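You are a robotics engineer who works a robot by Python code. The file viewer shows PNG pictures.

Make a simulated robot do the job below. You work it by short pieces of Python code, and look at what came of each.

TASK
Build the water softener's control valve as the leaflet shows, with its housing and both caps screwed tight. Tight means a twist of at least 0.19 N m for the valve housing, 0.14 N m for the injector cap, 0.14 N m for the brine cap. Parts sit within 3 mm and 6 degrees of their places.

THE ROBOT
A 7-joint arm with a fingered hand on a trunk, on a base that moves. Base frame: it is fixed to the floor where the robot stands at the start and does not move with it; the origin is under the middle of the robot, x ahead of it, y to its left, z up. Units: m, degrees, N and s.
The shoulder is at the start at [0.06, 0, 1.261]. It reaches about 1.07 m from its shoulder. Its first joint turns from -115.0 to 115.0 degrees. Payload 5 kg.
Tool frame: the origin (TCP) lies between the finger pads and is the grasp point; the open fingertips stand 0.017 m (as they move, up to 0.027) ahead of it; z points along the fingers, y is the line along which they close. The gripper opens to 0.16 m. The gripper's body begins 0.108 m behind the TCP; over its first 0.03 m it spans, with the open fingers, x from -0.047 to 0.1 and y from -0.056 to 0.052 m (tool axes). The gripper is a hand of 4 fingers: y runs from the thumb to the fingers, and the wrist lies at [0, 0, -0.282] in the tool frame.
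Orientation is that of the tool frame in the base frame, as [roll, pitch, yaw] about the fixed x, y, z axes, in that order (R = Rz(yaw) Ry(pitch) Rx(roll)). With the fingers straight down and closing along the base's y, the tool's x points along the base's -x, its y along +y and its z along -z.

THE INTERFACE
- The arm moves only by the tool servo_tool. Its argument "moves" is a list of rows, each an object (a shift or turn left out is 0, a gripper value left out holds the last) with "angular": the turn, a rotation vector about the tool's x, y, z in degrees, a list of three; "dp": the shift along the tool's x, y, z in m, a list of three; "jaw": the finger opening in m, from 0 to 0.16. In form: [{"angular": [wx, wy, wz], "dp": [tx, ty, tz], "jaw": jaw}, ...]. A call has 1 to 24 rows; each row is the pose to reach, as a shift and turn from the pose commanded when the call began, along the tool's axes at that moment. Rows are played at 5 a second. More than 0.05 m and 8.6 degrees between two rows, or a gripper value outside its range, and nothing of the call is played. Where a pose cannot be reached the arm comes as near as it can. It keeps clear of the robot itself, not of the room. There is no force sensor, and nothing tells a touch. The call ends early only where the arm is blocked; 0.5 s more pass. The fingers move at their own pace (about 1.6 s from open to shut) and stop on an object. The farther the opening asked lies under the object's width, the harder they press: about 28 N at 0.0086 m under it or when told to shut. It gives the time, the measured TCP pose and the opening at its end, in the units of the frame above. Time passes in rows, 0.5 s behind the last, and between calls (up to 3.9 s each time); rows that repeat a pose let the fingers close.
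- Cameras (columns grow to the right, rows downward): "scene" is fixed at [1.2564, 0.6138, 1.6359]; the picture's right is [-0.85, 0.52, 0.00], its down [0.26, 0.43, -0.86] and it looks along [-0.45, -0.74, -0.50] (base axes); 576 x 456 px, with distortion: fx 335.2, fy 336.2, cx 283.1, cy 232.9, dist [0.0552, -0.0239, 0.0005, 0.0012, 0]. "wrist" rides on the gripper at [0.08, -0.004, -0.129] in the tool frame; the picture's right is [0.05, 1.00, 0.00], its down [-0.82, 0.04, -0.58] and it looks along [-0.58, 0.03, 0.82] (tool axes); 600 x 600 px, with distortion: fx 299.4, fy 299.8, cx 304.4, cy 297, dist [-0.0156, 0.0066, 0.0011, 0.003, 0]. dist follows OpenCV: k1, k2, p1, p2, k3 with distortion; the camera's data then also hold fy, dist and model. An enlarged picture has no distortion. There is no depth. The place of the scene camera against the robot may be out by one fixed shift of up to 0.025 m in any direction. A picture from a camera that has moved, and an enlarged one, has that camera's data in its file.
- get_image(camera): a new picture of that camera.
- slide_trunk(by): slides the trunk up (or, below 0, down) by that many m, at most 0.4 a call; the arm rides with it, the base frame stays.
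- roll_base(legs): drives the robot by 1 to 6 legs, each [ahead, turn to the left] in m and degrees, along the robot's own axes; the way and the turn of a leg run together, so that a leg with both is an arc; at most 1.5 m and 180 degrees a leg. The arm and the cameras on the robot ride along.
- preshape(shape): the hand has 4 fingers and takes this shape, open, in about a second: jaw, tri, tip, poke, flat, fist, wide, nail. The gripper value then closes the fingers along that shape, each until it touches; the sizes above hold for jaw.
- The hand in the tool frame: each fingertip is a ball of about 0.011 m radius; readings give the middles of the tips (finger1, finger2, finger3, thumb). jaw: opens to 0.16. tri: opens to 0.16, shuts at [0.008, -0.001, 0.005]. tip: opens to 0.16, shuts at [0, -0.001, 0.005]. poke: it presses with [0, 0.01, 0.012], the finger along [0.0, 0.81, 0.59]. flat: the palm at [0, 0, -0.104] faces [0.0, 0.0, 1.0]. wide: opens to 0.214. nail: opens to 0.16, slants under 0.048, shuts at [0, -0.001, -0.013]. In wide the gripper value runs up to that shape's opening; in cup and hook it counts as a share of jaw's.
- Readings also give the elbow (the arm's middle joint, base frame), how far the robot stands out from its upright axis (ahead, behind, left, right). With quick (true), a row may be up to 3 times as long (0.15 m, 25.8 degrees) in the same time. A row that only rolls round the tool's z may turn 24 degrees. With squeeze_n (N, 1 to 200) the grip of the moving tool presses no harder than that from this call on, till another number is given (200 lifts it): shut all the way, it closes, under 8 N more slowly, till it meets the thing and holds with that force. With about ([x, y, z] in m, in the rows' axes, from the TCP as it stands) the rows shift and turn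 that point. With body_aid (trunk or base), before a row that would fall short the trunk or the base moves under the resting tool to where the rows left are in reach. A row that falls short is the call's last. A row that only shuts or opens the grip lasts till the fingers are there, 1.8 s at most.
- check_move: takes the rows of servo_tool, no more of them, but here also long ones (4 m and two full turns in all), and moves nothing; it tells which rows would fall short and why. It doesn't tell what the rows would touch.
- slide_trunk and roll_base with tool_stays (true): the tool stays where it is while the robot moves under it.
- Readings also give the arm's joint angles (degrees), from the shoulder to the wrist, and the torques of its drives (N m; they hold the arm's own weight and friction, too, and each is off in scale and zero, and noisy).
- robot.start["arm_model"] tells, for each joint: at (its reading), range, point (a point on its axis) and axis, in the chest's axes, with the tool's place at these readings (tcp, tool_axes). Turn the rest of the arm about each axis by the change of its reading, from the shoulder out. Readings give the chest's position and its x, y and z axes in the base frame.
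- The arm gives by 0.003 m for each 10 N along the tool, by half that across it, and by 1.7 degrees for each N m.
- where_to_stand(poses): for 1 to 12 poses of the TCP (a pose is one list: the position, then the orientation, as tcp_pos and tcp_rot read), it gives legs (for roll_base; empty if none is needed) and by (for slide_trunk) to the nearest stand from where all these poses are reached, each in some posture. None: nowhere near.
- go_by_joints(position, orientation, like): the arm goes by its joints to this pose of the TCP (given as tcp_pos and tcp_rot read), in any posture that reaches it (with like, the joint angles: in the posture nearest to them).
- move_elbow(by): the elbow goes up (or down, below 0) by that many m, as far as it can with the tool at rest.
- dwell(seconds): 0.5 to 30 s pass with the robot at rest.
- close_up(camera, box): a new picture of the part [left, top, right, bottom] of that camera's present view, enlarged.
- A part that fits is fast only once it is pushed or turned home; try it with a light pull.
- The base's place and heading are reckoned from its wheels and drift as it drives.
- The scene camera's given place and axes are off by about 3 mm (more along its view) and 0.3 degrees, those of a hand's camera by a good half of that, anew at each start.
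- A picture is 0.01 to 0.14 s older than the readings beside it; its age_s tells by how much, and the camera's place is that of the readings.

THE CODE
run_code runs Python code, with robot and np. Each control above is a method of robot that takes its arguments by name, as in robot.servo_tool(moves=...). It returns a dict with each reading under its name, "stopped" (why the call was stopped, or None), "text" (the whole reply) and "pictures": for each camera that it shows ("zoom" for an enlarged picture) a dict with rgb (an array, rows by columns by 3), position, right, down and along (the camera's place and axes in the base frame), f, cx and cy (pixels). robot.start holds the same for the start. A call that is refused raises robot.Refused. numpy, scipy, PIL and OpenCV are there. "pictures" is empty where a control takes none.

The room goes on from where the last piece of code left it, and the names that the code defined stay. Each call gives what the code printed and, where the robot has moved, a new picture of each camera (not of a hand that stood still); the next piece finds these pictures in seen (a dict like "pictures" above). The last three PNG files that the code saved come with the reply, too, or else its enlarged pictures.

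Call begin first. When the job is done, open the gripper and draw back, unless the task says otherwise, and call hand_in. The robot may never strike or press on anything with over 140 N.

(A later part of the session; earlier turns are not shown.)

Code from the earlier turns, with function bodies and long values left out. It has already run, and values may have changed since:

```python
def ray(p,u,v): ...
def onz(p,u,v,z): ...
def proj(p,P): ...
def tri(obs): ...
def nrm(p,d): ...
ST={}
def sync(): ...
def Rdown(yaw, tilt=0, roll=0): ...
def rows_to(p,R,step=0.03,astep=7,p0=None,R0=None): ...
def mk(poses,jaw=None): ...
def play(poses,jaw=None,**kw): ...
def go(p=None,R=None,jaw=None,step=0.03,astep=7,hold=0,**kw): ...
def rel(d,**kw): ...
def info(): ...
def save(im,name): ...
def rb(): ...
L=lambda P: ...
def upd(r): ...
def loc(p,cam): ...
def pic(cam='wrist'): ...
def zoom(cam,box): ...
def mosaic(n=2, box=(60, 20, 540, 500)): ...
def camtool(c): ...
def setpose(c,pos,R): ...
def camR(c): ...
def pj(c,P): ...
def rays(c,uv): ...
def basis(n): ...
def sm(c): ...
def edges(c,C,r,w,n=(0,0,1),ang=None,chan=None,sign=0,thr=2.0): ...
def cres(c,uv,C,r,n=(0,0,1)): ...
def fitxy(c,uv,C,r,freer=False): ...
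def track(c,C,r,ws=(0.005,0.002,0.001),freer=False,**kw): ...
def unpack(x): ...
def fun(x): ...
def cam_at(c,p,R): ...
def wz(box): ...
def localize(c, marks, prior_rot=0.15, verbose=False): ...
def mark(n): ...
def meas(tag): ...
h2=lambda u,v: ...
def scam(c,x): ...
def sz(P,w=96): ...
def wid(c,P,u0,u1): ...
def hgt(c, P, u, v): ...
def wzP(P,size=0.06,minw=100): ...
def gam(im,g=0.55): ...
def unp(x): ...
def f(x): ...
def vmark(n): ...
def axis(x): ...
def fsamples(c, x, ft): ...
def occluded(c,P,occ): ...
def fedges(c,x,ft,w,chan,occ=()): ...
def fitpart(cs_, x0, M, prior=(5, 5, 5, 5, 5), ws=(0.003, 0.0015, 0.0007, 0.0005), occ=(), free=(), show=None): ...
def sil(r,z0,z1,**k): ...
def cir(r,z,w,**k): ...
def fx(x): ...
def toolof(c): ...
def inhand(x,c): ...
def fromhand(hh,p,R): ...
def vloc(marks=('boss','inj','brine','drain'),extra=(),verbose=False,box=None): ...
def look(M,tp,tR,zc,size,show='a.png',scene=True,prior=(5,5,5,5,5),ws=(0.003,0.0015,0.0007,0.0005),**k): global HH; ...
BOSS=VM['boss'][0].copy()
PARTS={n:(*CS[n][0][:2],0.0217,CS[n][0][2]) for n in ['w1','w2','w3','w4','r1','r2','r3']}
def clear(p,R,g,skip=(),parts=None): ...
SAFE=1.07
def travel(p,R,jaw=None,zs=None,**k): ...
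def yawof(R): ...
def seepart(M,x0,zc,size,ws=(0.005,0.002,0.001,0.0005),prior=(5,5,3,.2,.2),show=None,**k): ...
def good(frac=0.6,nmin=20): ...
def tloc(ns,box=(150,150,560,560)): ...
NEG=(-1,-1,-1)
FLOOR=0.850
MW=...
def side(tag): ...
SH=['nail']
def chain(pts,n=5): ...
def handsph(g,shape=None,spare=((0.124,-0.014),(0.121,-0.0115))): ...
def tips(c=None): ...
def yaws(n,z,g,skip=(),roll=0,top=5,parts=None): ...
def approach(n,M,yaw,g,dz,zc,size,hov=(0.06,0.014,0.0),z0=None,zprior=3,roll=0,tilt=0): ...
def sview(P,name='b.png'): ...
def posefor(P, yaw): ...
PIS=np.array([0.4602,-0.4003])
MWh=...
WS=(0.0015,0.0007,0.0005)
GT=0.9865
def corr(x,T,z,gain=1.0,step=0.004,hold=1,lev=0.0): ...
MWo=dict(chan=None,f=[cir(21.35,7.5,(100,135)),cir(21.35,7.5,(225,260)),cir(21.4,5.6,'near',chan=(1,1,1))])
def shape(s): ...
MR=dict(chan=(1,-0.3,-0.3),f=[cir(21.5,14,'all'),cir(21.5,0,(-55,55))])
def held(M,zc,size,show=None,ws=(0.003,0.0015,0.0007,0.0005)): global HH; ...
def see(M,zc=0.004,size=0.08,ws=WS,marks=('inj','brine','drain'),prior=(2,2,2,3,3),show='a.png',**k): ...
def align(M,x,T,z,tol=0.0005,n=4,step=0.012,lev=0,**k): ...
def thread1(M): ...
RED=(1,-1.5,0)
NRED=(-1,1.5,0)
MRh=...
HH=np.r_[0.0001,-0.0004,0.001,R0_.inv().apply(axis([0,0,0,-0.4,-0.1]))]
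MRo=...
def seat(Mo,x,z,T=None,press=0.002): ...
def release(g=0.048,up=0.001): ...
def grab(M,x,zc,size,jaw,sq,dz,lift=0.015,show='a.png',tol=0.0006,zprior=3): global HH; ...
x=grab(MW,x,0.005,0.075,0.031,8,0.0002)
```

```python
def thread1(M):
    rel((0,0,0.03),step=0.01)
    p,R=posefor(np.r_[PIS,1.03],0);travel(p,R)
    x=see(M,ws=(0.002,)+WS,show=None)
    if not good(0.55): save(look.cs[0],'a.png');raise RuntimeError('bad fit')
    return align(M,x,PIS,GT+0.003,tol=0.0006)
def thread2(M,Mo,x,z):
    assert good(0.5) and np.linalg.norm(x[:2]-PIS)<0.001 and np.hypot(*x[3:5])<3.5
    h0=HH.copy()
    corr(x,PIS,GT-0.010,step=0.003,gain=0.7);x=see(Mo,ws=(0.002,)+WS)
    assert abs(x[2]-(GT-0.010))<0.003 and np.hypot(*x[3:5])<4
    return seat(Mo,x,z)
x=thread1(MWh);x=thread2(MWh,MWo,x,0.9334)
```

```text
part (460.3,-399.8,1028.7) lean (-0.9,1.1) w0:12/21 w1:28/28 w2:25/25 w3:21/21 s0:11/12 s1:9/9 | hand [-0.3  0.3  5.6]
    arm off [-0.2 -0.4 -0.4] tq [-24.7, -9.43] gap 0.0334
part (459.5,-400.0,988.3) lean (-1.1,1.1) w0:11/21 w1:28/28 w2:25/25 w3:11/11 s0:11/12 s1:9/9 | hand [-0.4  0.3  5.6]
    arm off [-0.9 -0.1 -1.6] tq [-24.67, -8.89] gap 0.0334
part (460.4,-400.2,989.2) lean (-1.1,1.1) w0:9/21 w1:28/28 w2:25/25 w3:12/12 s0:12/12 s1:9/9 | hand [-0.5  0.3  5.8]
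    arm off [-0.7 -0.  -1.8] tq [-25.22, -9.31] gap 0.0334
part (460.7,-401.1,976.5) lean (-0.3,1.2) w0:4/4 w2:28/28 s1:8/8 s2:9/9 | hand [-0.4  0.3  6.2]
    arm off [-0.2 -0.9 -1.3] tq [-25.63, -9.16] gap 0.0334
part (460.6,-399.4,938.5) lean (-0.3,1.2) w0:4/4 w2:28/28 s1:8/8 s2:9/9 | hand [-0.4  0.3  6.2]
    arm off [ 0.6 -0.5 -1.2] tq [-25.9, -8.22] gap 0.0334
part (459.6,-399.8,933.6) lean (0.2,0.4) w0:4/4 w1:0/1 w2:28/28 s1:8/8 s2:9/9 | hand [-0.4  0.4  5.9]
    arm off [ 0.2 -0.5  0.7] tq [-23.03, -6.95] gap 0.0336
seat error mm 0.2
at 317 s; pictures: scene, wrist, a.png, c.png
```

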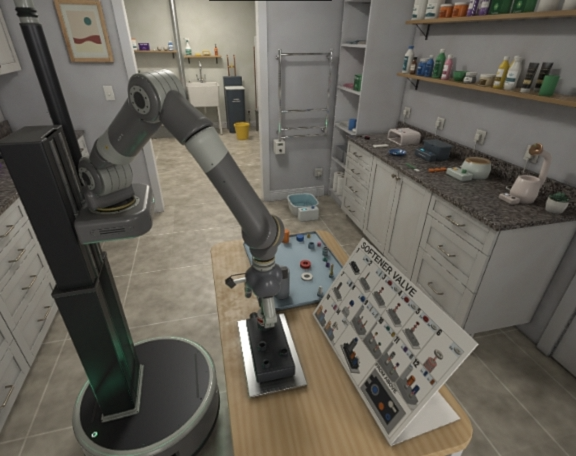

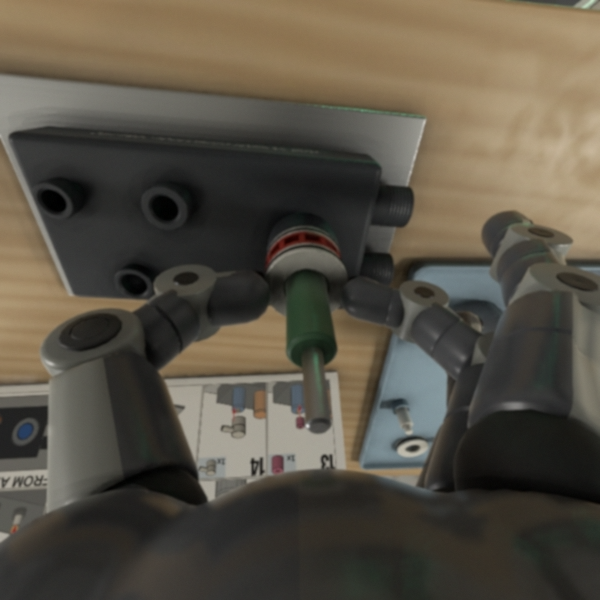

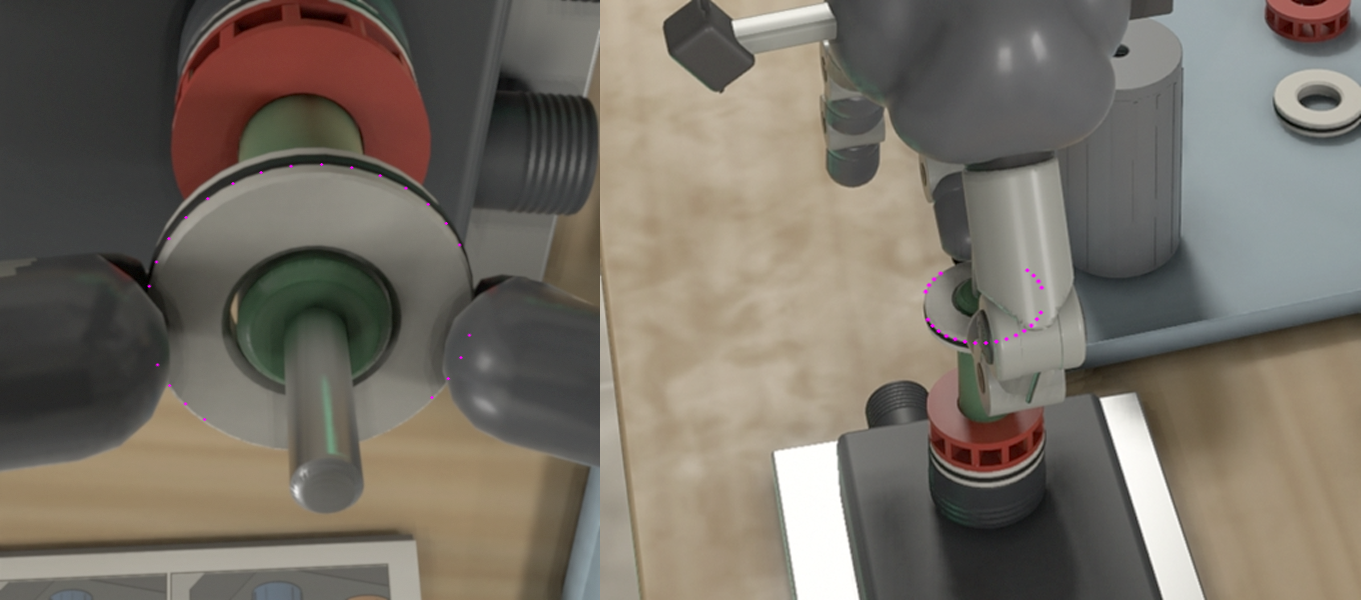

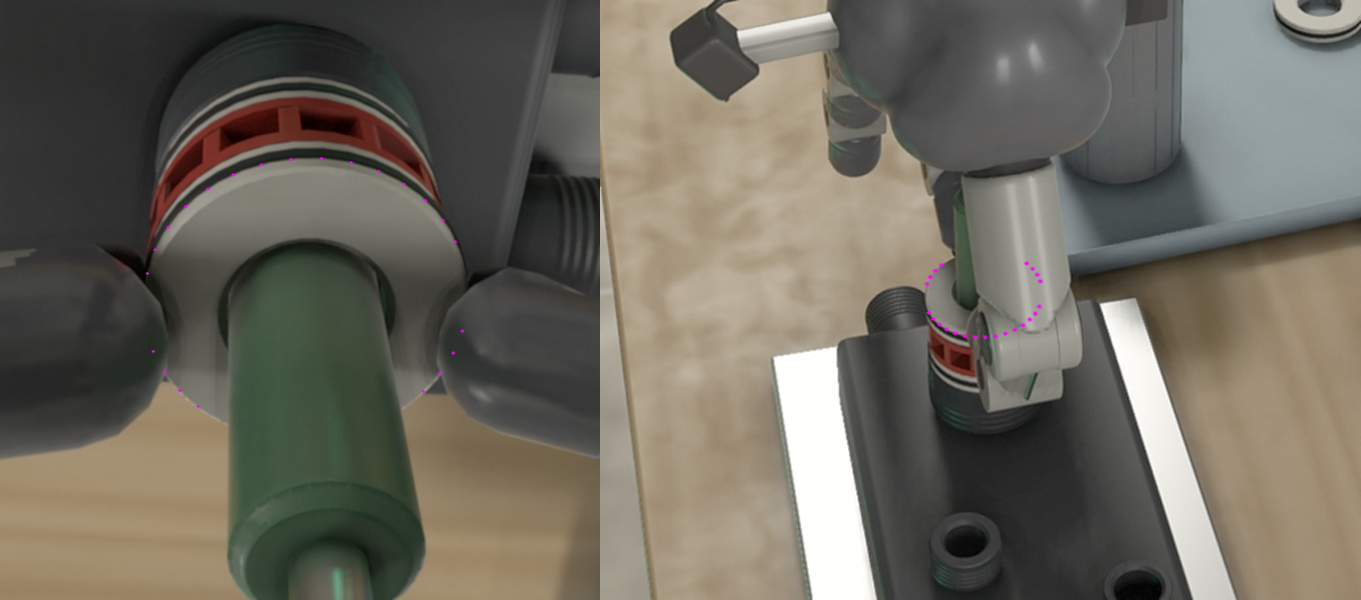

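```python
def approach(n,M,yaw,g,dz,zc,size,hov=(0.06,0.018,0.018,0.0),z0=None,zprior=3,roll=0,tilt=0):
    z0=FLOOR if z0 is None else z0
    K=np.r_[PARTS[n][:2],z0];x=np.r_[K,0,0];R=Rdown(yaw,tilt,roll)
    print('clear',clear(K+[0,0,dz],R,g,(n,'spout') if n=='elbow' else (n,)))
    for i,hh in enumerate(hov):
        gain=[0,0.3,0.9,0.7][min(i,3)]
        T=K+(x[:3]-K)*gain+[0,0,dz+hh]
        if i==0: travel(T,R,jaw=g)
        else: go(T,step=0.009 if hh>0.005 else 0.006)
        x=seepart(M,x if i>1 else np.r_[K,0,0],zc,size,prior=(5,5,zprior if i else 1.5,.2,.2),show='a.png')
        print(n,hh,fx(x),fitpart.q,'off',((x[:3]+[0,0,dz+hh]-ST['cp'])*1e3).round(1),'read z',round((ST['p'][2]-ST['cp'][2])*1e3,1),ST['r']['joint torques'][1:4:2])
        if not good(0.5) or np.linalg.norm(x[:2]-K[:2])>0.006: raise RuntimeError('part not found')
    return x
def best(n,z,g,roll=1.3,lo=-200,hi=60):
    ys=np.arange(lo,hi+1,2);d=np.array([clear(np.r_[PARTS[n][:2],z],Rdown(y,0,roll),g,(n,))[0] for y in ys])
    i=np.argmax(np.minimum(d,0.012)-np.abs(ys)*1e-5);print('yaw',ys[i],round(d[i]*1e3,1));return ys[i],d[i]
release();del PARTS['w1']
y_,d_=best('r3',FLOOR+0.0012,0.048);assert d_>0.005
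x=approach('r3',MR,y_,0.048,0.001,0.01,0.08,roll=1.3)
x=grab(MR,x,0.01,0.075,0.035,6,0.0002)
```

```text
yaw 24 13.5
clear (0.01338558112332465, 'w3')
r3 0.06 (693.3,-94.7,849.5) lean (0.1,0.2) w0:63/69 w1:14/23 off [ 0.  -0.  -0.5] read z 1.5 [-29.28, -8.97]
r3 0.018 (693.9,-94.8,848.4) lean (0.1,0.1) w0:55/61 w1:17/23 off [ 0.7 -0.1 -1.5] read z 0.3 [-29.75, -8.58]
r3 0.018 (694.0,-94.8,848.9) lean (0.1,0.1) w0:53/60 w1:18/23 off [0.1 0.  0.4] read z 1.0 [-29.53, -8.83]
r3 0.0 (692.8,-95.3,848.5) lean (0.3,0.2) w0:55/61 w1:18/23 off [-1.  -0.5 -0.8] read z 2.7 [-28.49, -7.53]
centre off [-0.5 -1.  -1.5] [-25.93, -6.22]
centre off [-0.1 -0.3 -1.4] [-25.68, -6.16]
gap 0.0396 [[0.0298, 0.1162, -0.0085], [0.0003, 0.0293, -0.012], [-0.0301, 0.1165, -0.008], [0.0001, -0.0317, -0.0154]]
closed (694.2,-96.1,845.8) lean (-4.2,-1.9) w0:32/48 w1:17/23
lifted (693.2,-95.7,861.0) lean (-3.1,-2.7) w0:39/49 w1:10/23 hand [-1.   0.   2.7] gap 0.0385
at 332 s; pictures: scene, wrist, a.png
```

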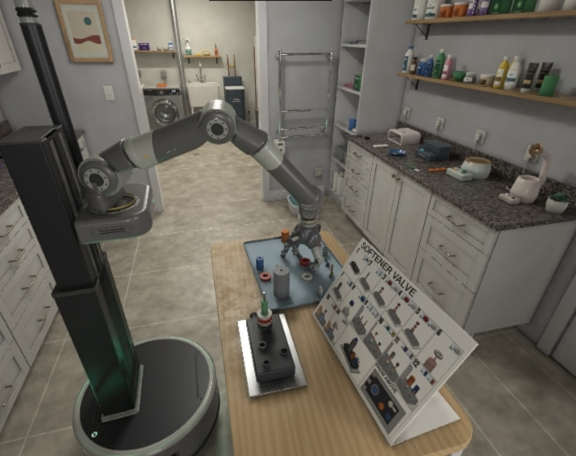

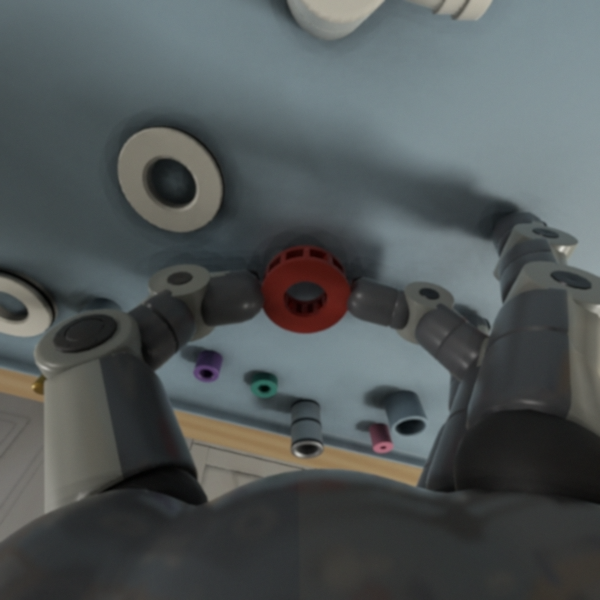

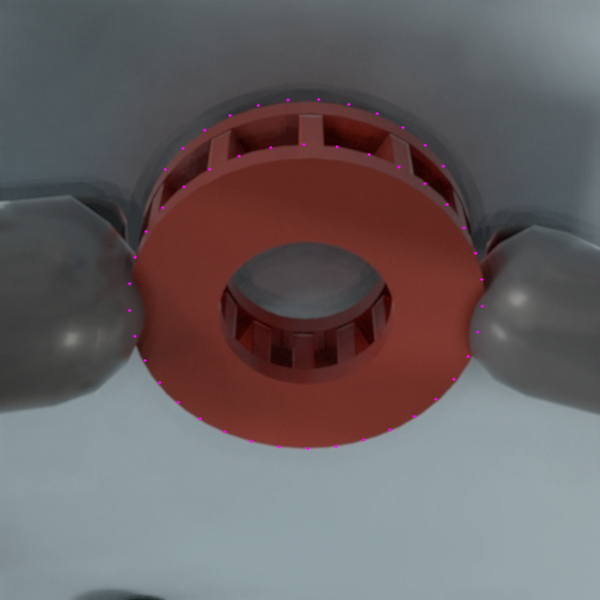

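```python
MR=MRh
HH=np.r_[0,0,0.001,Rdown(0,0,1.3).inv().apply([0,0,1.])]
x=held(MR,0.01,0.075,'b.png');assert good(0.7)
x=thread1(MRh);x=thread2(MRh,MRo,x,0.9414)
```

```text
held (692.3,-96.1,862.3) lean (0.7,-0.9) w0:26/26 w1:23/23 w2:23/23 w3:19/19 hand [-0.1  0.1  1.4] gap 0.0385 spare [0.0298, 0.0981, 0.0031]
part (462.3,-401.8,1028.1) lean (-0.7,2.0) w0:26/26 w1:23/23 w2:23/23 w3:19/19 s0:12/12 s1:7/7 | hand [-0.4  0.2  1.4]
    arm off [ 1.7 -1.6 -1.8] tq [-24.59, -9.28] gap 0.0387
part (459.6,-399.9,991.4) lean (-0.1,1.9) w0:27/27 w1:23/23 w2:20/23 w3:0/9 s0:11/12 s1:7/7 | hand [-0.3  0.2  1.3]
    arm off [ 1.2 -1.2 -0. ] tq [-25.21, -8.74] gap 0.0387
part (459.8,-399.8,989.6) lean (-0.0,2.0) w0:27/27 w1:23/23 w2:19/23 w3:0/9 s0:12/12 s1:7/7 | hand [-0.3  0.2  1.3]
    arm off [ 0.9 -0.7  0.1] tq [-24.67, -8.99] gap 0.0387
part (459.7,-399.8,989.4) lean (-0.1,2.0) w0:27/27 w1:23/23 w2:19/23 w3:0/9 s0:12/12 s1:7/7 | hand [-0.3  0.2  1.3]
    arm off [ 0.5 -0.3  0.1] tq [-24.97, -8.89] gap 0.0387
part (459.7,-399.8,989.5) lean (-0.0,1.9) w0:27/27 w1:23/23 w2:19/23 w3:0/9 s0:11/12 s1:7/7 | hand [-0.3  0.2  1.3]
    arm off [0.1 0.1 0.1] tq [-24.91, -8.92] gap 0.0387
part (459.6,-401.1,976.9) lean (0.5,2.3) w0:7/7 w1:4/4 w2:23/23 w3:23/23 s1:9/9 s2:7/7 | hand [-0.2  0.1  1.2]
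    arm off [-0.3 -0.8  0.4] tq [-24.72, -9.12] gap 0.0387
part (459.8,-398.8,945.0) lean (0.6,0.6) w0:6/6 w1:5/5 w2:22/23 w3:20/20 s1:9/9 s2:7/7 | hand [-0.1  0.2  1.7]
    arm off [-0.2  0.3 -0.6] tq [-25.07, -8.38] gap 0.0384
part (459.8,-400.1,941.3) lean (0.8,0.2) w0:7/7 w1:5/5 w2:23/23 w3:20/21 s1:9/9 s2:7/7 | hand [-0.2  0.4  0.7]
    arm off [-0.3 -0.5  0.3] tq [-23.51, -6.95] gap 0.0387
seat error mm -0.1
at 343 s; pictures: scene, wrist, b.png, a.png, c.png
```

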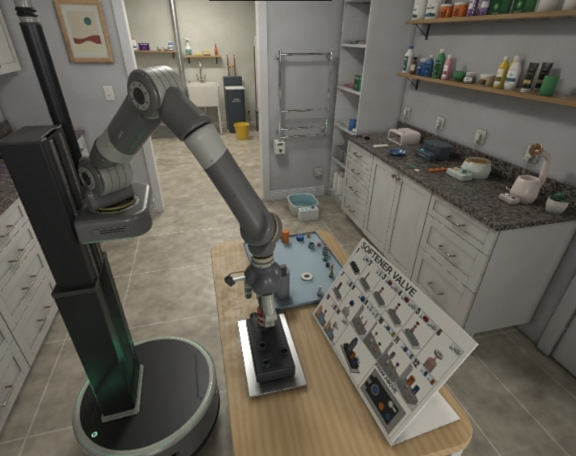

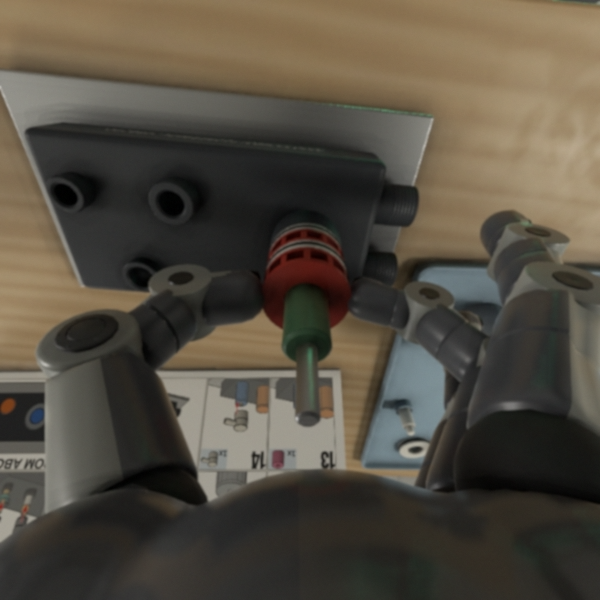

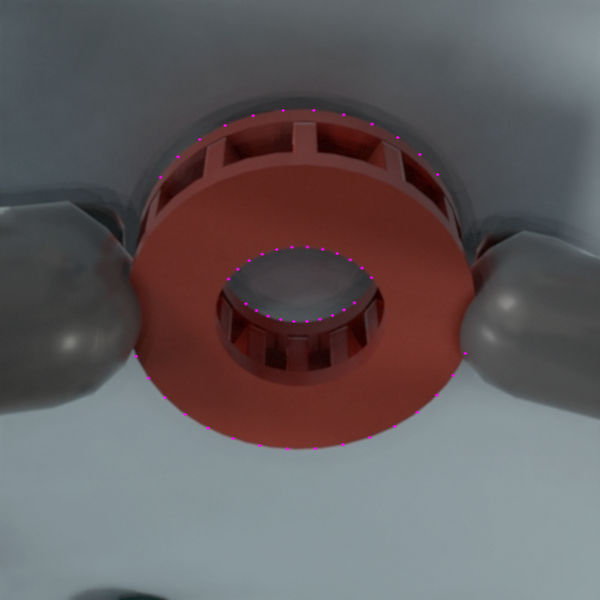

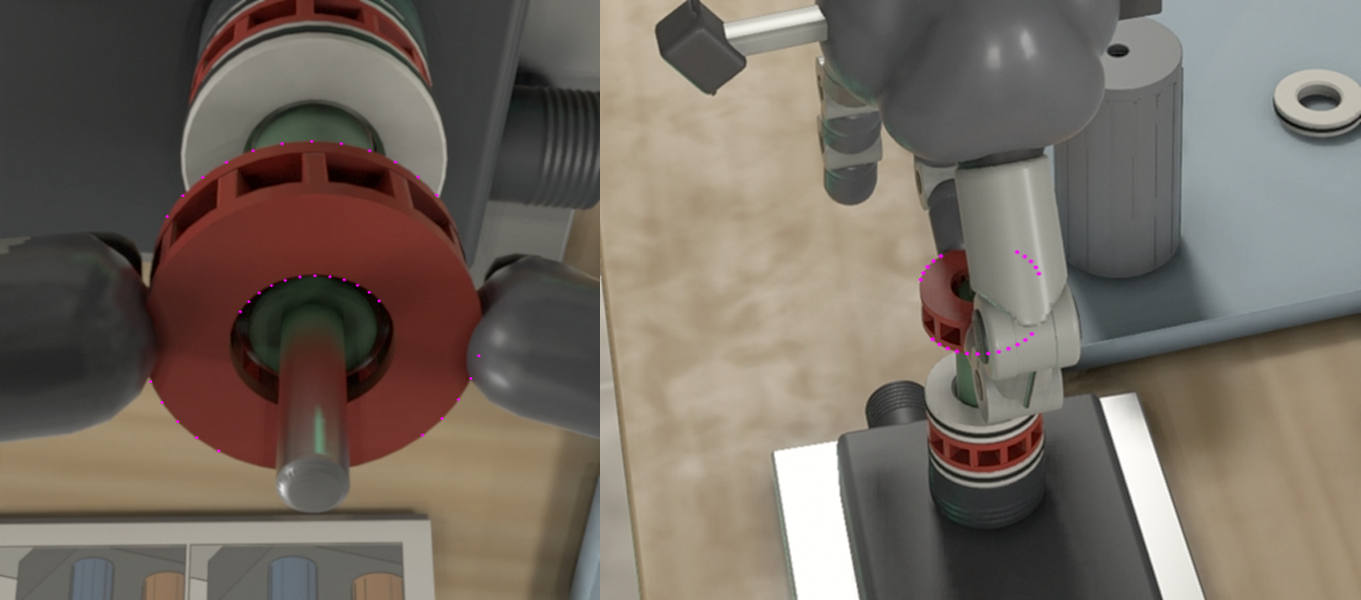

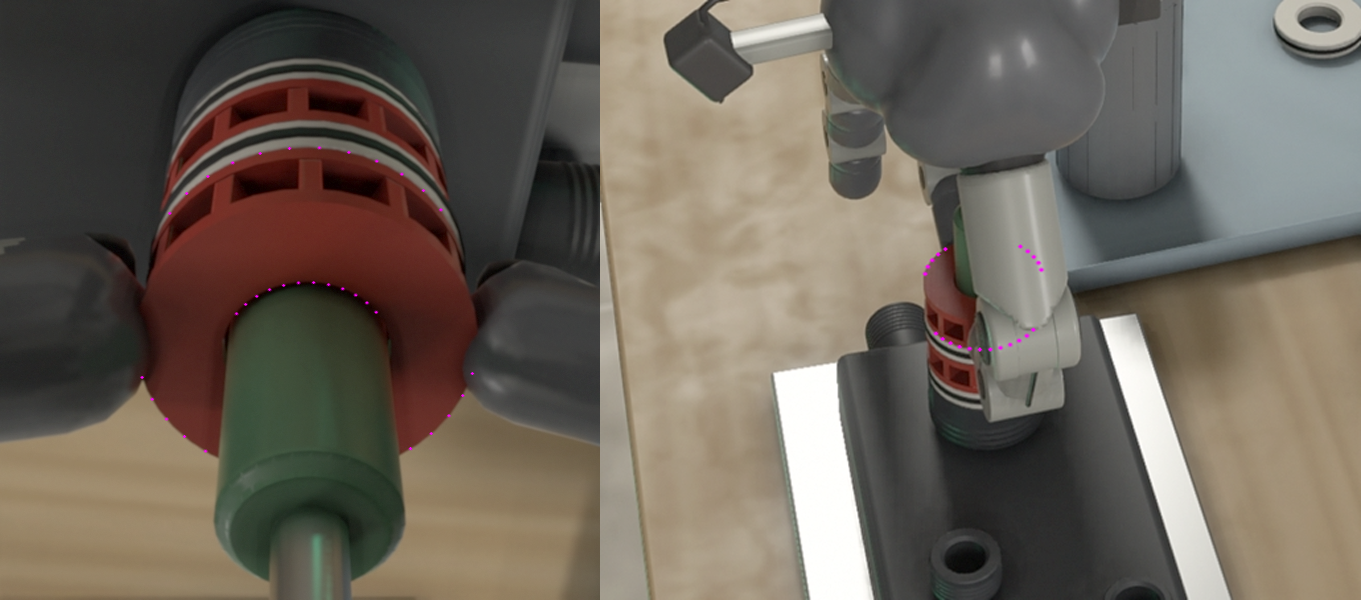

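```python
release();del PARTS['r3']
y_,d_=best('w3',FLOOR+0.0012,0.048);assert d_>0.005
x=approach('w3',MW,y_,0.048,0.001,0.005,0.085,roll=1.3)
x=grab(MW,x,0.005,0.075,0.031,8,0.0005,show=None)
assert good(0.7) and HH[2]<0.0062 and np.hypot(*x[3:5])<4
x=thread1(MWh);x=thread2(MWh,MWo,x,0.9554)
```

```text
yaw 0 14.2
clear (0.014136985798010124, 'throat')
w3 0.06 (675.8,-167.1,850.1) lean (0.1,0.1) w0:31/31 w1:29/29 w2:25/25 w3:21/21 off [2.4 0.3 0.1] read z 1.6 [-29.14, -8.83]
w3 0.018 (674.4,-166.3,851.5) lean (0.0,0.1) w0:31/31 w1:29/29 w2:25/25 w3:21/21 off [0.2 1.1 1.5] read z 0.9 [-28.74, -8.29]
w3 0.018 (674.4,-165.9,851.1) lean (0.1,0.1) w0:31/31 w1:29/29 w2:25/25 w3:21/21 off [ 0.1  0.5 -0.2] read z 1.1 [-29.51, -8.6]
w3 0.0 (673.0,-168.5,850.7) lean (0.1,0.1) w0:27/31 w1:29/29 w2:25/25 w3:21/21 off [-1.1 -2.2 -0. ] read z 0.3 [-27.67, -7.44]
centre off [ 0.1  1.  -0.2] [-28.37, -7.66]
centre off [-0.  -0.  -0.6] [-27.78, -8.31]
gap 0.0365 [[0.03, 0.116, -0.0065], [-0.0004, 0.0279, -0.0114], [-0.0304, 0.1159, -0.008], [0.0004, -0.0313, -0.0148]]
closed (673.0,-168.2,850.3) lean (0.1,0.1) w0:24/24 w1:28/28 w2:25/25 w3:21/21
lifted (673.3,-167.8,861.2) lean (-0.5,1.1) w0:21/21 w1:28/28 w2:25/25 w3:13/15 hand [-0.2 -0.4  5. ] gap 0.0331
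part (461.4,-399.5,1027.7) lean (-1.0,0.2) w0:7/21 w1:28/28 w2:25/25 w3:21/21 s0:9/12 s1:9/9 | hand [-0.9 -0.4  6.1]
    arm off [ 0.5  0.8 -1.2] tq [-24.33, -9.51] gap 0.0325
part (461.4,-402.1,989.9) lean (-1.1,-0.0) w0:8/21 w1:28/28 w2:25/25 w3:11/12 s0:12/12 s1:9/9 | hand [-0.9 -0.4  6.1]
    arm off [ 1.6 -0.9 -0.8] tq [-24.71, -8.81] gap 0.0325
part (459.7,-400.6,990.1) lean (-0.9,0.2) w0:9/21 w1:28/28 w2:24/25 w3:12/12 s0:10/12 s1:5/9 | hand [-0.7 -0.4  5.7]
    arm off [ 1.1 -0.8 -0.5] tq [-24.97, -8.93] gap 0.0325
part (459.2,-399.7,975.9) lean (-0.7,0.2) w0:3/3 w1:0/1 w2:28/28 s1:8/8 s2:9/9 | hand [-0.9 -0.4  6.5]
    arm off [ 0.  -0.2 -0.4] tq [-25.68, -8.93] gap 0.0325
part (460.2,-399.8,960.5) lean (-0.7,-0.0) w0:3/3 w1:0/1 w2:28/28 s1:8/8 s2:9/9 | hand [-0.9 -0.4  6.3]
    arm off [ 0.5 -0.1 -0.5] tq [-25.81, -8.34] gap 0.0325
part (459.5,-399.4,955.6) lean (0.0,-0.3) w0:3/3 w1:1/1 w2:28/28 s1:8/8 s2:9/9 | hand [-0.8  0.1  5.7]
    arm off [ 0.1 -0.1  1.1] tq [-24.06, -7.67] gap 0.0334
seat error mm 0.2
at 369 s; pictures: scene, wrist, a.png, c.png
```

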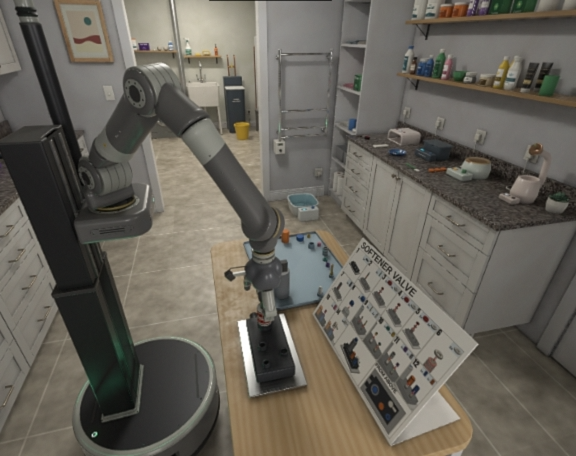

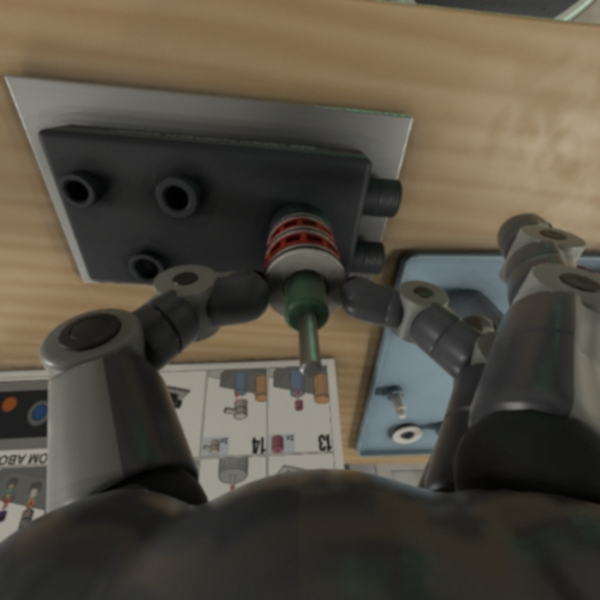

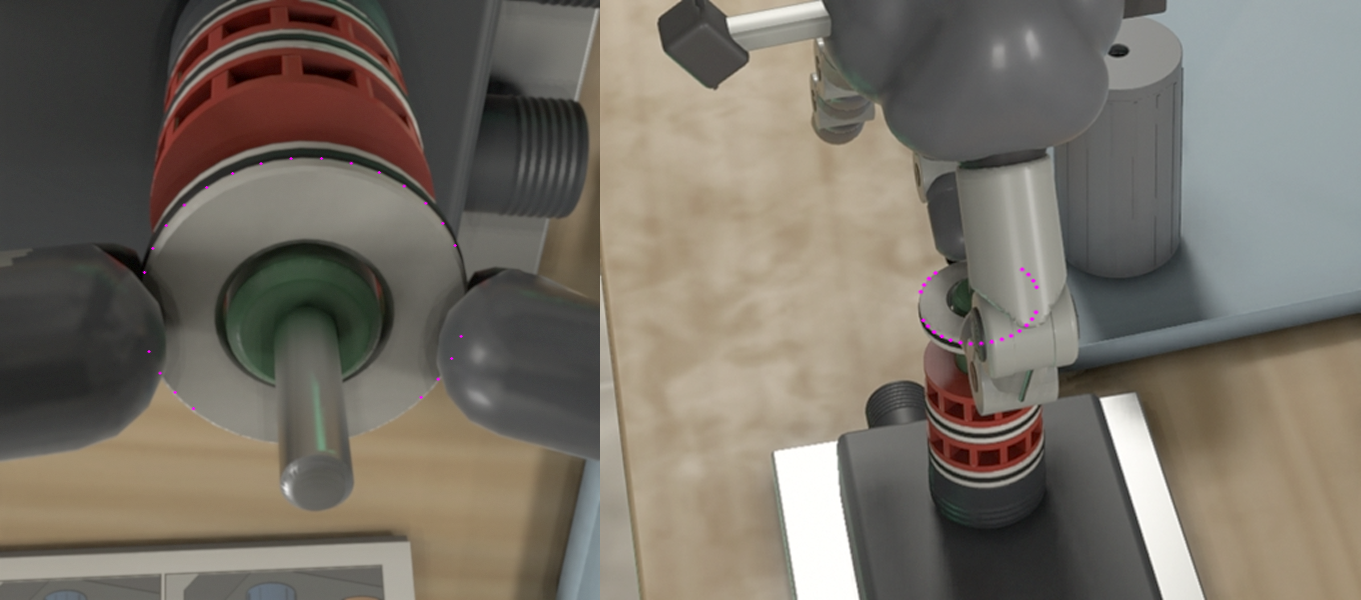

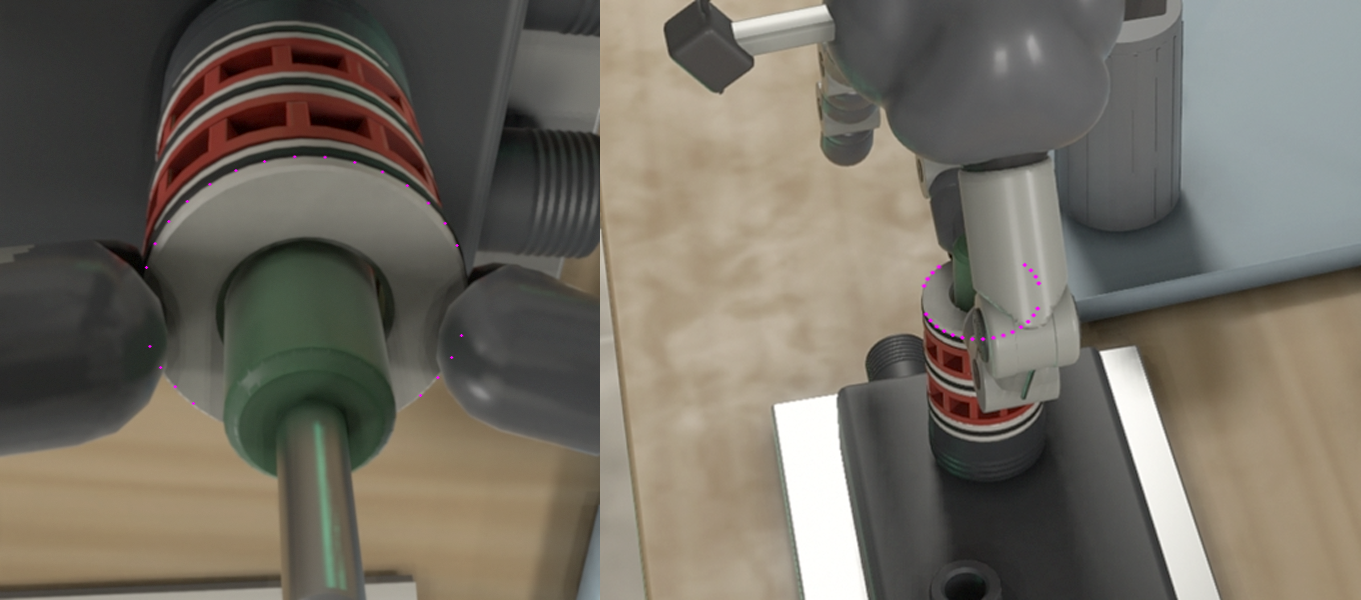

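```python
release();del PARTS['w3']
yaws('r1',FLOOR+0.0012,0.048,roll=1.3);yaws('r1',FLOOR+0.0012,0.048,roll=1.3,skip=('bcap',));yaws('r1',FLOOR+0.0012,0.048,roll=1.3,skip=('elbow','spout'))
yaws('w4',FLOOR+0.0012,0.048,roll=1.3)
SH[0]='tip';yaws('r1',FLOOR+0.0215,0.05);yaws('bcap',0.895,0.045);yaws('elbow',0.88,0.045,skip=('spout',));yaws('house',0.94,0.07);SH[0]='nail'
for n in ['teal','purple','yellow','pink','knob']: yaws(n,FLOOR+0.0012,2*PARTS[n][2]+0.008,roll=1.3)
```

```text
r1 -204:0.2(house) -22:-1.7(bcap) -214:-2.3(rim) 36:-2.8(house) -122:-8.5(rim)
r1 -10:9.1(rim) -204:0.2(house) -214:-2.3(rim) 36:-2.8(house) -122:-8.5(rim)
r1 -204:0.2(house) -22:-1.7(bcap) -214:-2.3(rim) 36:-2.8(house) -240:-5.8(rim)
w4 -30:2.4(rim) -46:1.2(rim) 42:0.1(rim) -128:0.0(rim) -90:-2.9(rim)
r1 -208:5.4(house) -26:5.0(rim) 40:1.3(rim) -120:-6.0(rim) -256:-7.1(spout)
bcap -204:17.9(rim) -26:16.1(rim) -90:15.7(rim) 34:15.5(rim) -256:13.5(rim)
elbow -138:12.6(r1) -54:12.0(r1) -252:6.2(r1) 10:4.0(bcap) 44:1.6(bcap)
house 52:65.0(rim) -246:62.4(rim) -62:61.4(rim) -100:55.1(throat) 14:53.6(bcap)
teal -152:4.4(purple) -136:3.1(rim) 40:0.3(holder) -54:-0.8(rim) -232:-4.7(rim)
purple 36:8.5(teal) -130:5.9(rim) -48:5.7(rim) -148:4.4(teal) -226:2.4(rim)
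yellow 46:-2.5(rim) -120:-3.0(rim) -40:-3.0(rim) 6:-4.6(rim) -4:-4.6(rim)
pink -160:2.3(rim) -22:0.0(rim) -196:-0.6(rim) -148:-2.2(rim) 20:-4.1(knob)
knob -54:0.4(yellow) 50:-1.4(orange) -234:-3.4(rim) -124:-3.7(rim) -18:-4.5(rim)
at 373 s; pictures: scene, wrist
```

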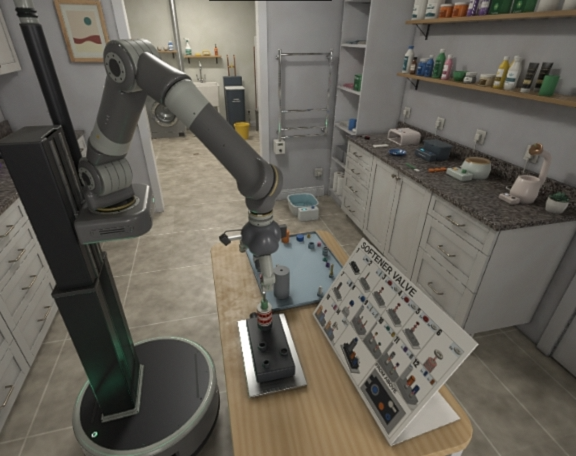

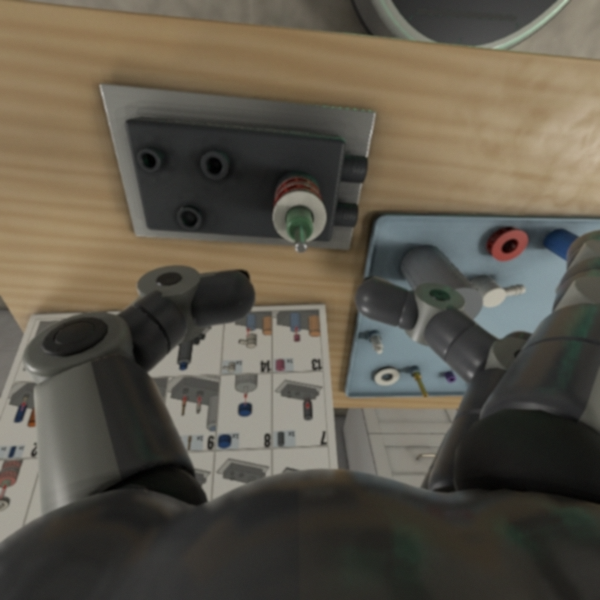

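```python
BLUE=(0,-1,0.9)
MB=dict(chan=BLUE,f=[cir(15,50,'far'),sil(15,4,44),cir(15,0.5,(-55,55)),cir(4.6,50.7,'all',chan=NEG,cam='wrist')])
shape('tip')
x=approach('bcap',MB,-26,0.044,0.047,0.035,0.08,hov=(0.06,0.018,0.0),zprior=1)
c=seepart.c;x2=fitpart([c],x,MB,occ=tips(),prior=(3,3,0.01,.01,.01),ws=WS,free=[(0,'r'),(1,'r'),(2,'r'),(0,'z'),(3,'z')],show='a.png');print(fx(x2),fitpart.q,fitpart.y[5:].round(2))
```

```text
clear (0.017909089692411104, 'rim')
bcap 0.06 (516.7,-65.7,847.4) lean (-0.4,0.3) w0:9/31 w1:50/57 w2:16/16 w3:57/72 off [ 0.2 -1.4 -2.6] read z 1.7 [-21.32, -6.77]
bcap 0.018 (517.7,-64.7,848.8) lean (-0.0,0.1) w0:20/31 w1:45/48 w2:0/5 w3:50/72 off [ 1.2  0.  -0.4] read z -0.5 [-22.09, -5.92]
bcap 0.0 (518.1,-65.6,848.2) lean (-0.4,0.1) w0:21/31 w1:29/30 w2:11/17 w3:52/72 off [ 0.5 -0.9 -0.8] read z 1.6 [-22.64, -5.55]
(516.9,-65.2,848.2) lean (-0.4,0.1) w0:31/31 w1:26/29 w2:14/16 w3:69/72 [-0.57 -0.1  -1.23  2.32  1.97]
at 380 s; pictures: scene, wrist, a.png
```

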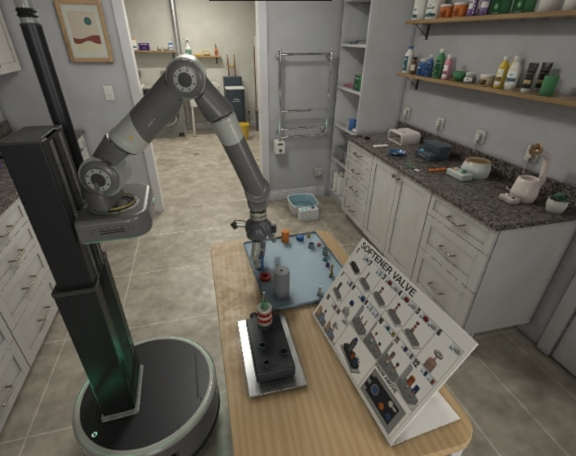

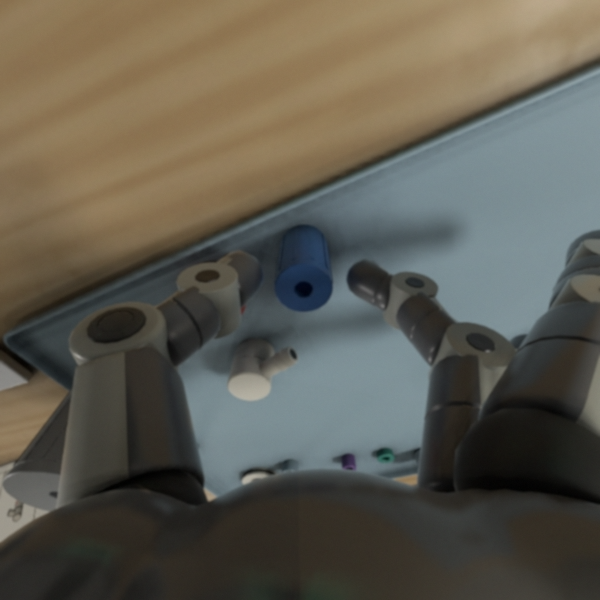

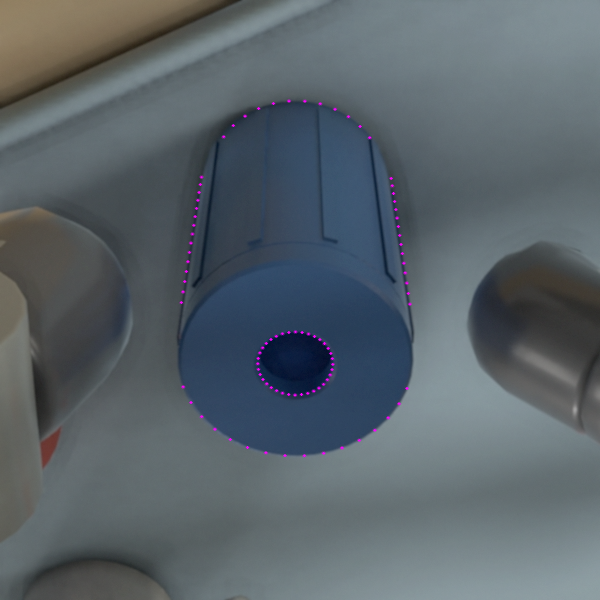

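```python
MB=dict(chan=BLUE,f=[cir(14.45,50.3,'far'),sil(14.85,6,42),cir(14.4,0.3,(-55,55)),cir(4.6,50.7,'all',chan=NEG,cam='wrist')])
x=seepart(MB,np.r_[x2[:2],0.850,0,0],0.035,0.08,ws=(0.002,)+WS);print(fx(x),fitpart.q)
x=grab(MB,x,0.035,0.08,0.022,8,0.047,lift=0.02,show=None)
assert good(0.6)
p,R=posefor([0.535,0.075,FLOOR+0.02],-26);go(p,R,step=0.02)
x=held(MB,0.035,0.08)
p,R=posefor([0.535,0.075,FLOOR-0.0015],-26);go(p,R,step=0.004,hold=1)
x=held(MB,0.035,0.08);print(ST['r']['joint torques'])
go(jaw=0.046,hold=1)
x=seepart(MB,x,0.035,0.08,show='a.png',ws=(0.002,)+WS);print(fx(x),fitpart.q)
PARTS['bcap']=(*(x[:2]+(ST['p']-ST['cp'])[:2]*0.6),0.0155,0.902)
rel((0,0,0.03),step=0.01);go(np.r_[ST['cp'][:2],1.0]);shape('nail')
y_,d_=best('r1',FLOOR+0.0012,0.048)
```

```text
(516.8,-65.1,850.2) lean (-0.4,0.1) w0:31/31 w1:30/30 w2:18/18 w3:67/72
centre off [-0.2  0.1 -0.2] [-22.3, -6.02]
gap 0.0262 [[0.0299, 0.0999, 0.002], [0.0, 0.0226, 0.0063], [-0.0302, 0.1055, 0.0001], [-0.0004, -0.0246, 0.0023]]
closed (516.2,-65.9,850.8) lean (0.0,1.4) w0:31/31 w1:21/26 w2:16/16 w3:67/72
lifted (516.0,-66.0,870.9) lean (0.1,1.6) w0:30/31 w1:34/36 w2:23/23 w3:66/72 hand [ 0.3 -1.2 46.3] gap 0.0262
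held (535.0,75.0,870.0) lean (0.0,0.1) w0:31/31 w1:36/38 w2:23/23 w3:67/72 hand [ 0.3 -1.2 46.3] gap 0.0262 spare [0.03, 0.0946, 0.0047]
held (535.2,74.8,849.3) lean (-0.4,0.3) w0:30/31 w1:34/37 w2:23/23 w3:37/70 hand [ 0.  -1.3 45.5] gap 0.0262 spare [0.03, 0.0946, 0.0047]
[-0.22, -21.41, -0.32, -5.74, 0.02, -0.7, -0.22]
(534.8,74.6,851.4) lean (-0.4,0.3) w0:31/31 w1:56/58 w2:21/21 w3:47/72
yaw -10 9.1
at 392 s; pictures: scene, wrist, a.png
```

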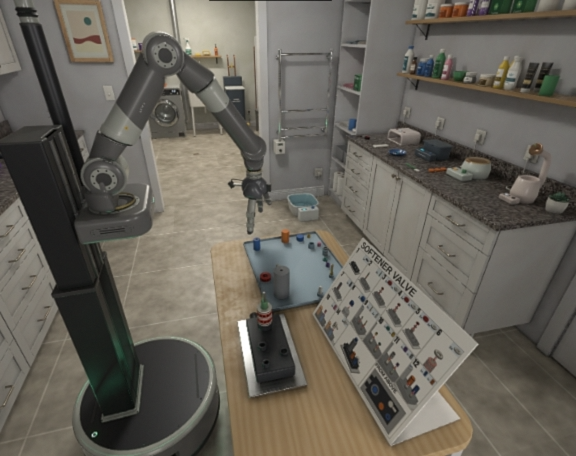

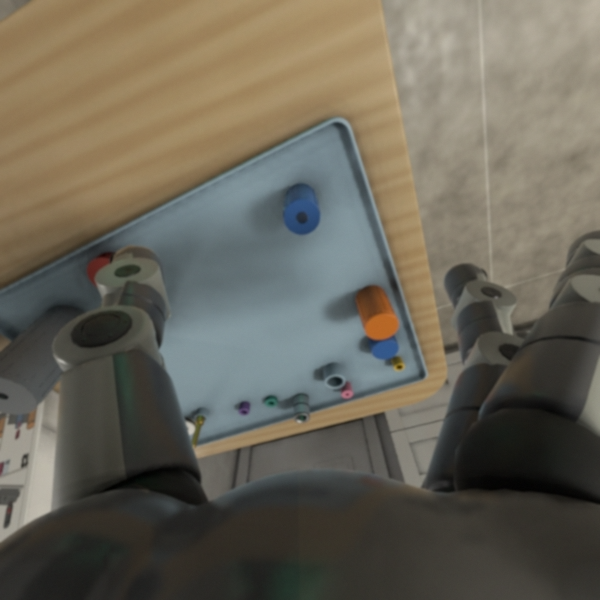

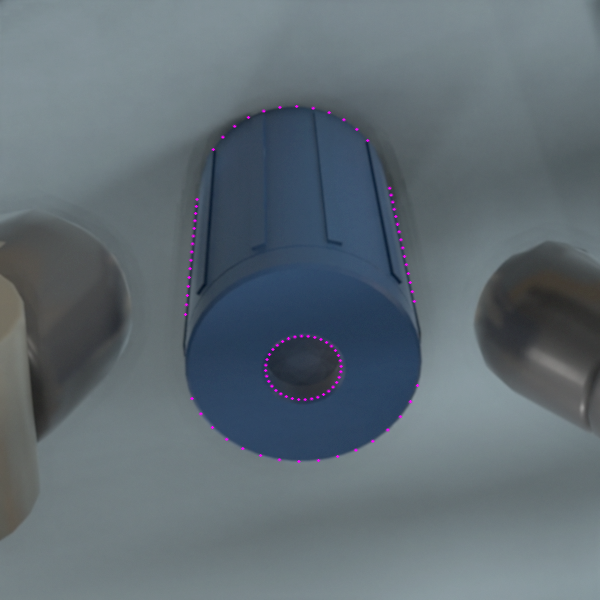

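```python
x=approach('r1',MR,-10,0.048,0.001,0.01,0.08,roll=1.3)
x=grab(MR,x,0.01,0.075,0.035,6,0.0005,show=None)
assert good(0.7) and HH[2]<0.003 and np.hypot(*x[3:5])<4
x=thread1(MRh);x=thread2(MRh,MRo,x,0.9634)
```

```text
clear (0.008994213900171855, 'rim')
r1 0.06 (525.0,-130.9,850.8) lean (0.2,-0.0) w0:31/31 w1:21/23 w2:23/23 w3:3/3 off [2.5 0.7 0.8] read z -0.0 [-22.78, -6.17]
r1 0.018 (523.2,-131.1,851.1) lean (0.2,-0.0) w0:31/31 w1:22/23 w2:23/23 w3:2/2 off [-0.1  0.2  0.9] read z -0.8 [-23.96, -5.39]
r1 0.018 (524.4,-131.1,851.0) lean (0.4,-0.1) w0:31/31 w1:22/23 w2:23/23 off [ 1.2  0.  -0. ] read z 0.5 [-23.61, -5.41]
r1 0.0 (523.3,-131.8,848.5) lean (0.4,-0.1) w0:31/31 w1:20/21 w2:23/23 off [-0.5 -0.5 -2.1] read z 2.0 [-23.2, -4.92]
centre off [-0.2 -0.2 -1.3] [-20.53, -3.53]
gap 0.0384 [[0.0299, 0.1135, -0.006], [-0.0002, 0.0298, -0.0114], [-0.0301, 0.114, -0.0046], [0.0006, -0.0306, -0.0158]]
closed (526.6,-131.9,844.8) lean (-2.3,-0.2) w0:17/27 w1:4/18 w2:20/23
lifted (523.7,-131.4,862.7) lean (-0.1,-0.8) w0:26/26 w1:23/23 w2:23/23 w3:19/19 hand [-0.3  0.4  1.3] gap 0.038
part (458.5,-402.9,1026.3) lean (-0.2,0.9) w0:26/26 w1:23/23 w2:22/23 w3:19/19 s0:11/11 s1:7/7 | hand [-0.8  0.6  2. ]
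    arm off [-2.1 -2.8 -3. ] tq [-24.65, -9.28] gap 0.0378
part (460.0,-398.4,992.2) lean (0.2,1.3) w0:26/26 w1:23/23 w2:16/23 w3:0/9 s0:11/12 s1:7/7 | hand [-0.6  0.6  1.9]
    arm off [-2.1 -0.8 -0.4] tq [-24.7, -9.29] gap 0.0378
part (460.0,-399.7,989.5) lean (0.5,1.1) w0:26/26 w1:22/23 w2:14/23 w3:0/9 s0:11/12 s1:7/7 | hand [-0.5  0.6  1.7]
    arm off [-2.1 -0.7 -0.5] tq [-25.15, -9.08] gap 0.0378
part (461.6,-399.7,977.0) lean (1.4,1.0) w0:7/7 w1:4/4 w2:23/23 w3:22/23 s1:9/9 s2:7/7 | hand [-0.3  0.6  1.7]
    arm off [-0.5 -0.3 -0.1] tq [-25.45, -9.04] gap 0.0378
part (458.6,-400.0,967.8) lean (0.4,1.4) w0:7/7 w1:4/4 w2:18/23 w3:21/21 s1:9/9 s2:5/7 | hand [-0.6  0.6  1.8]
    arm off [-2.  -0.3 -0.7] tq [-25.69, -8.46] gap 0.0378
part (460.6,-399.5,963.2) lean (0.5,-0.0) w0:6/6 w1:5/5 w2:23/23 w3:19/20 s1:9/9 s2:7/7 | hand [-0.3  0.7  1.1]
    arm off [-0.7 -0.   0.5] tq [-24.14, -8.27] gap 0.0376
seat error mm -0.2
at 411 s; pictures: scene, wrist, a.png, c.png
```

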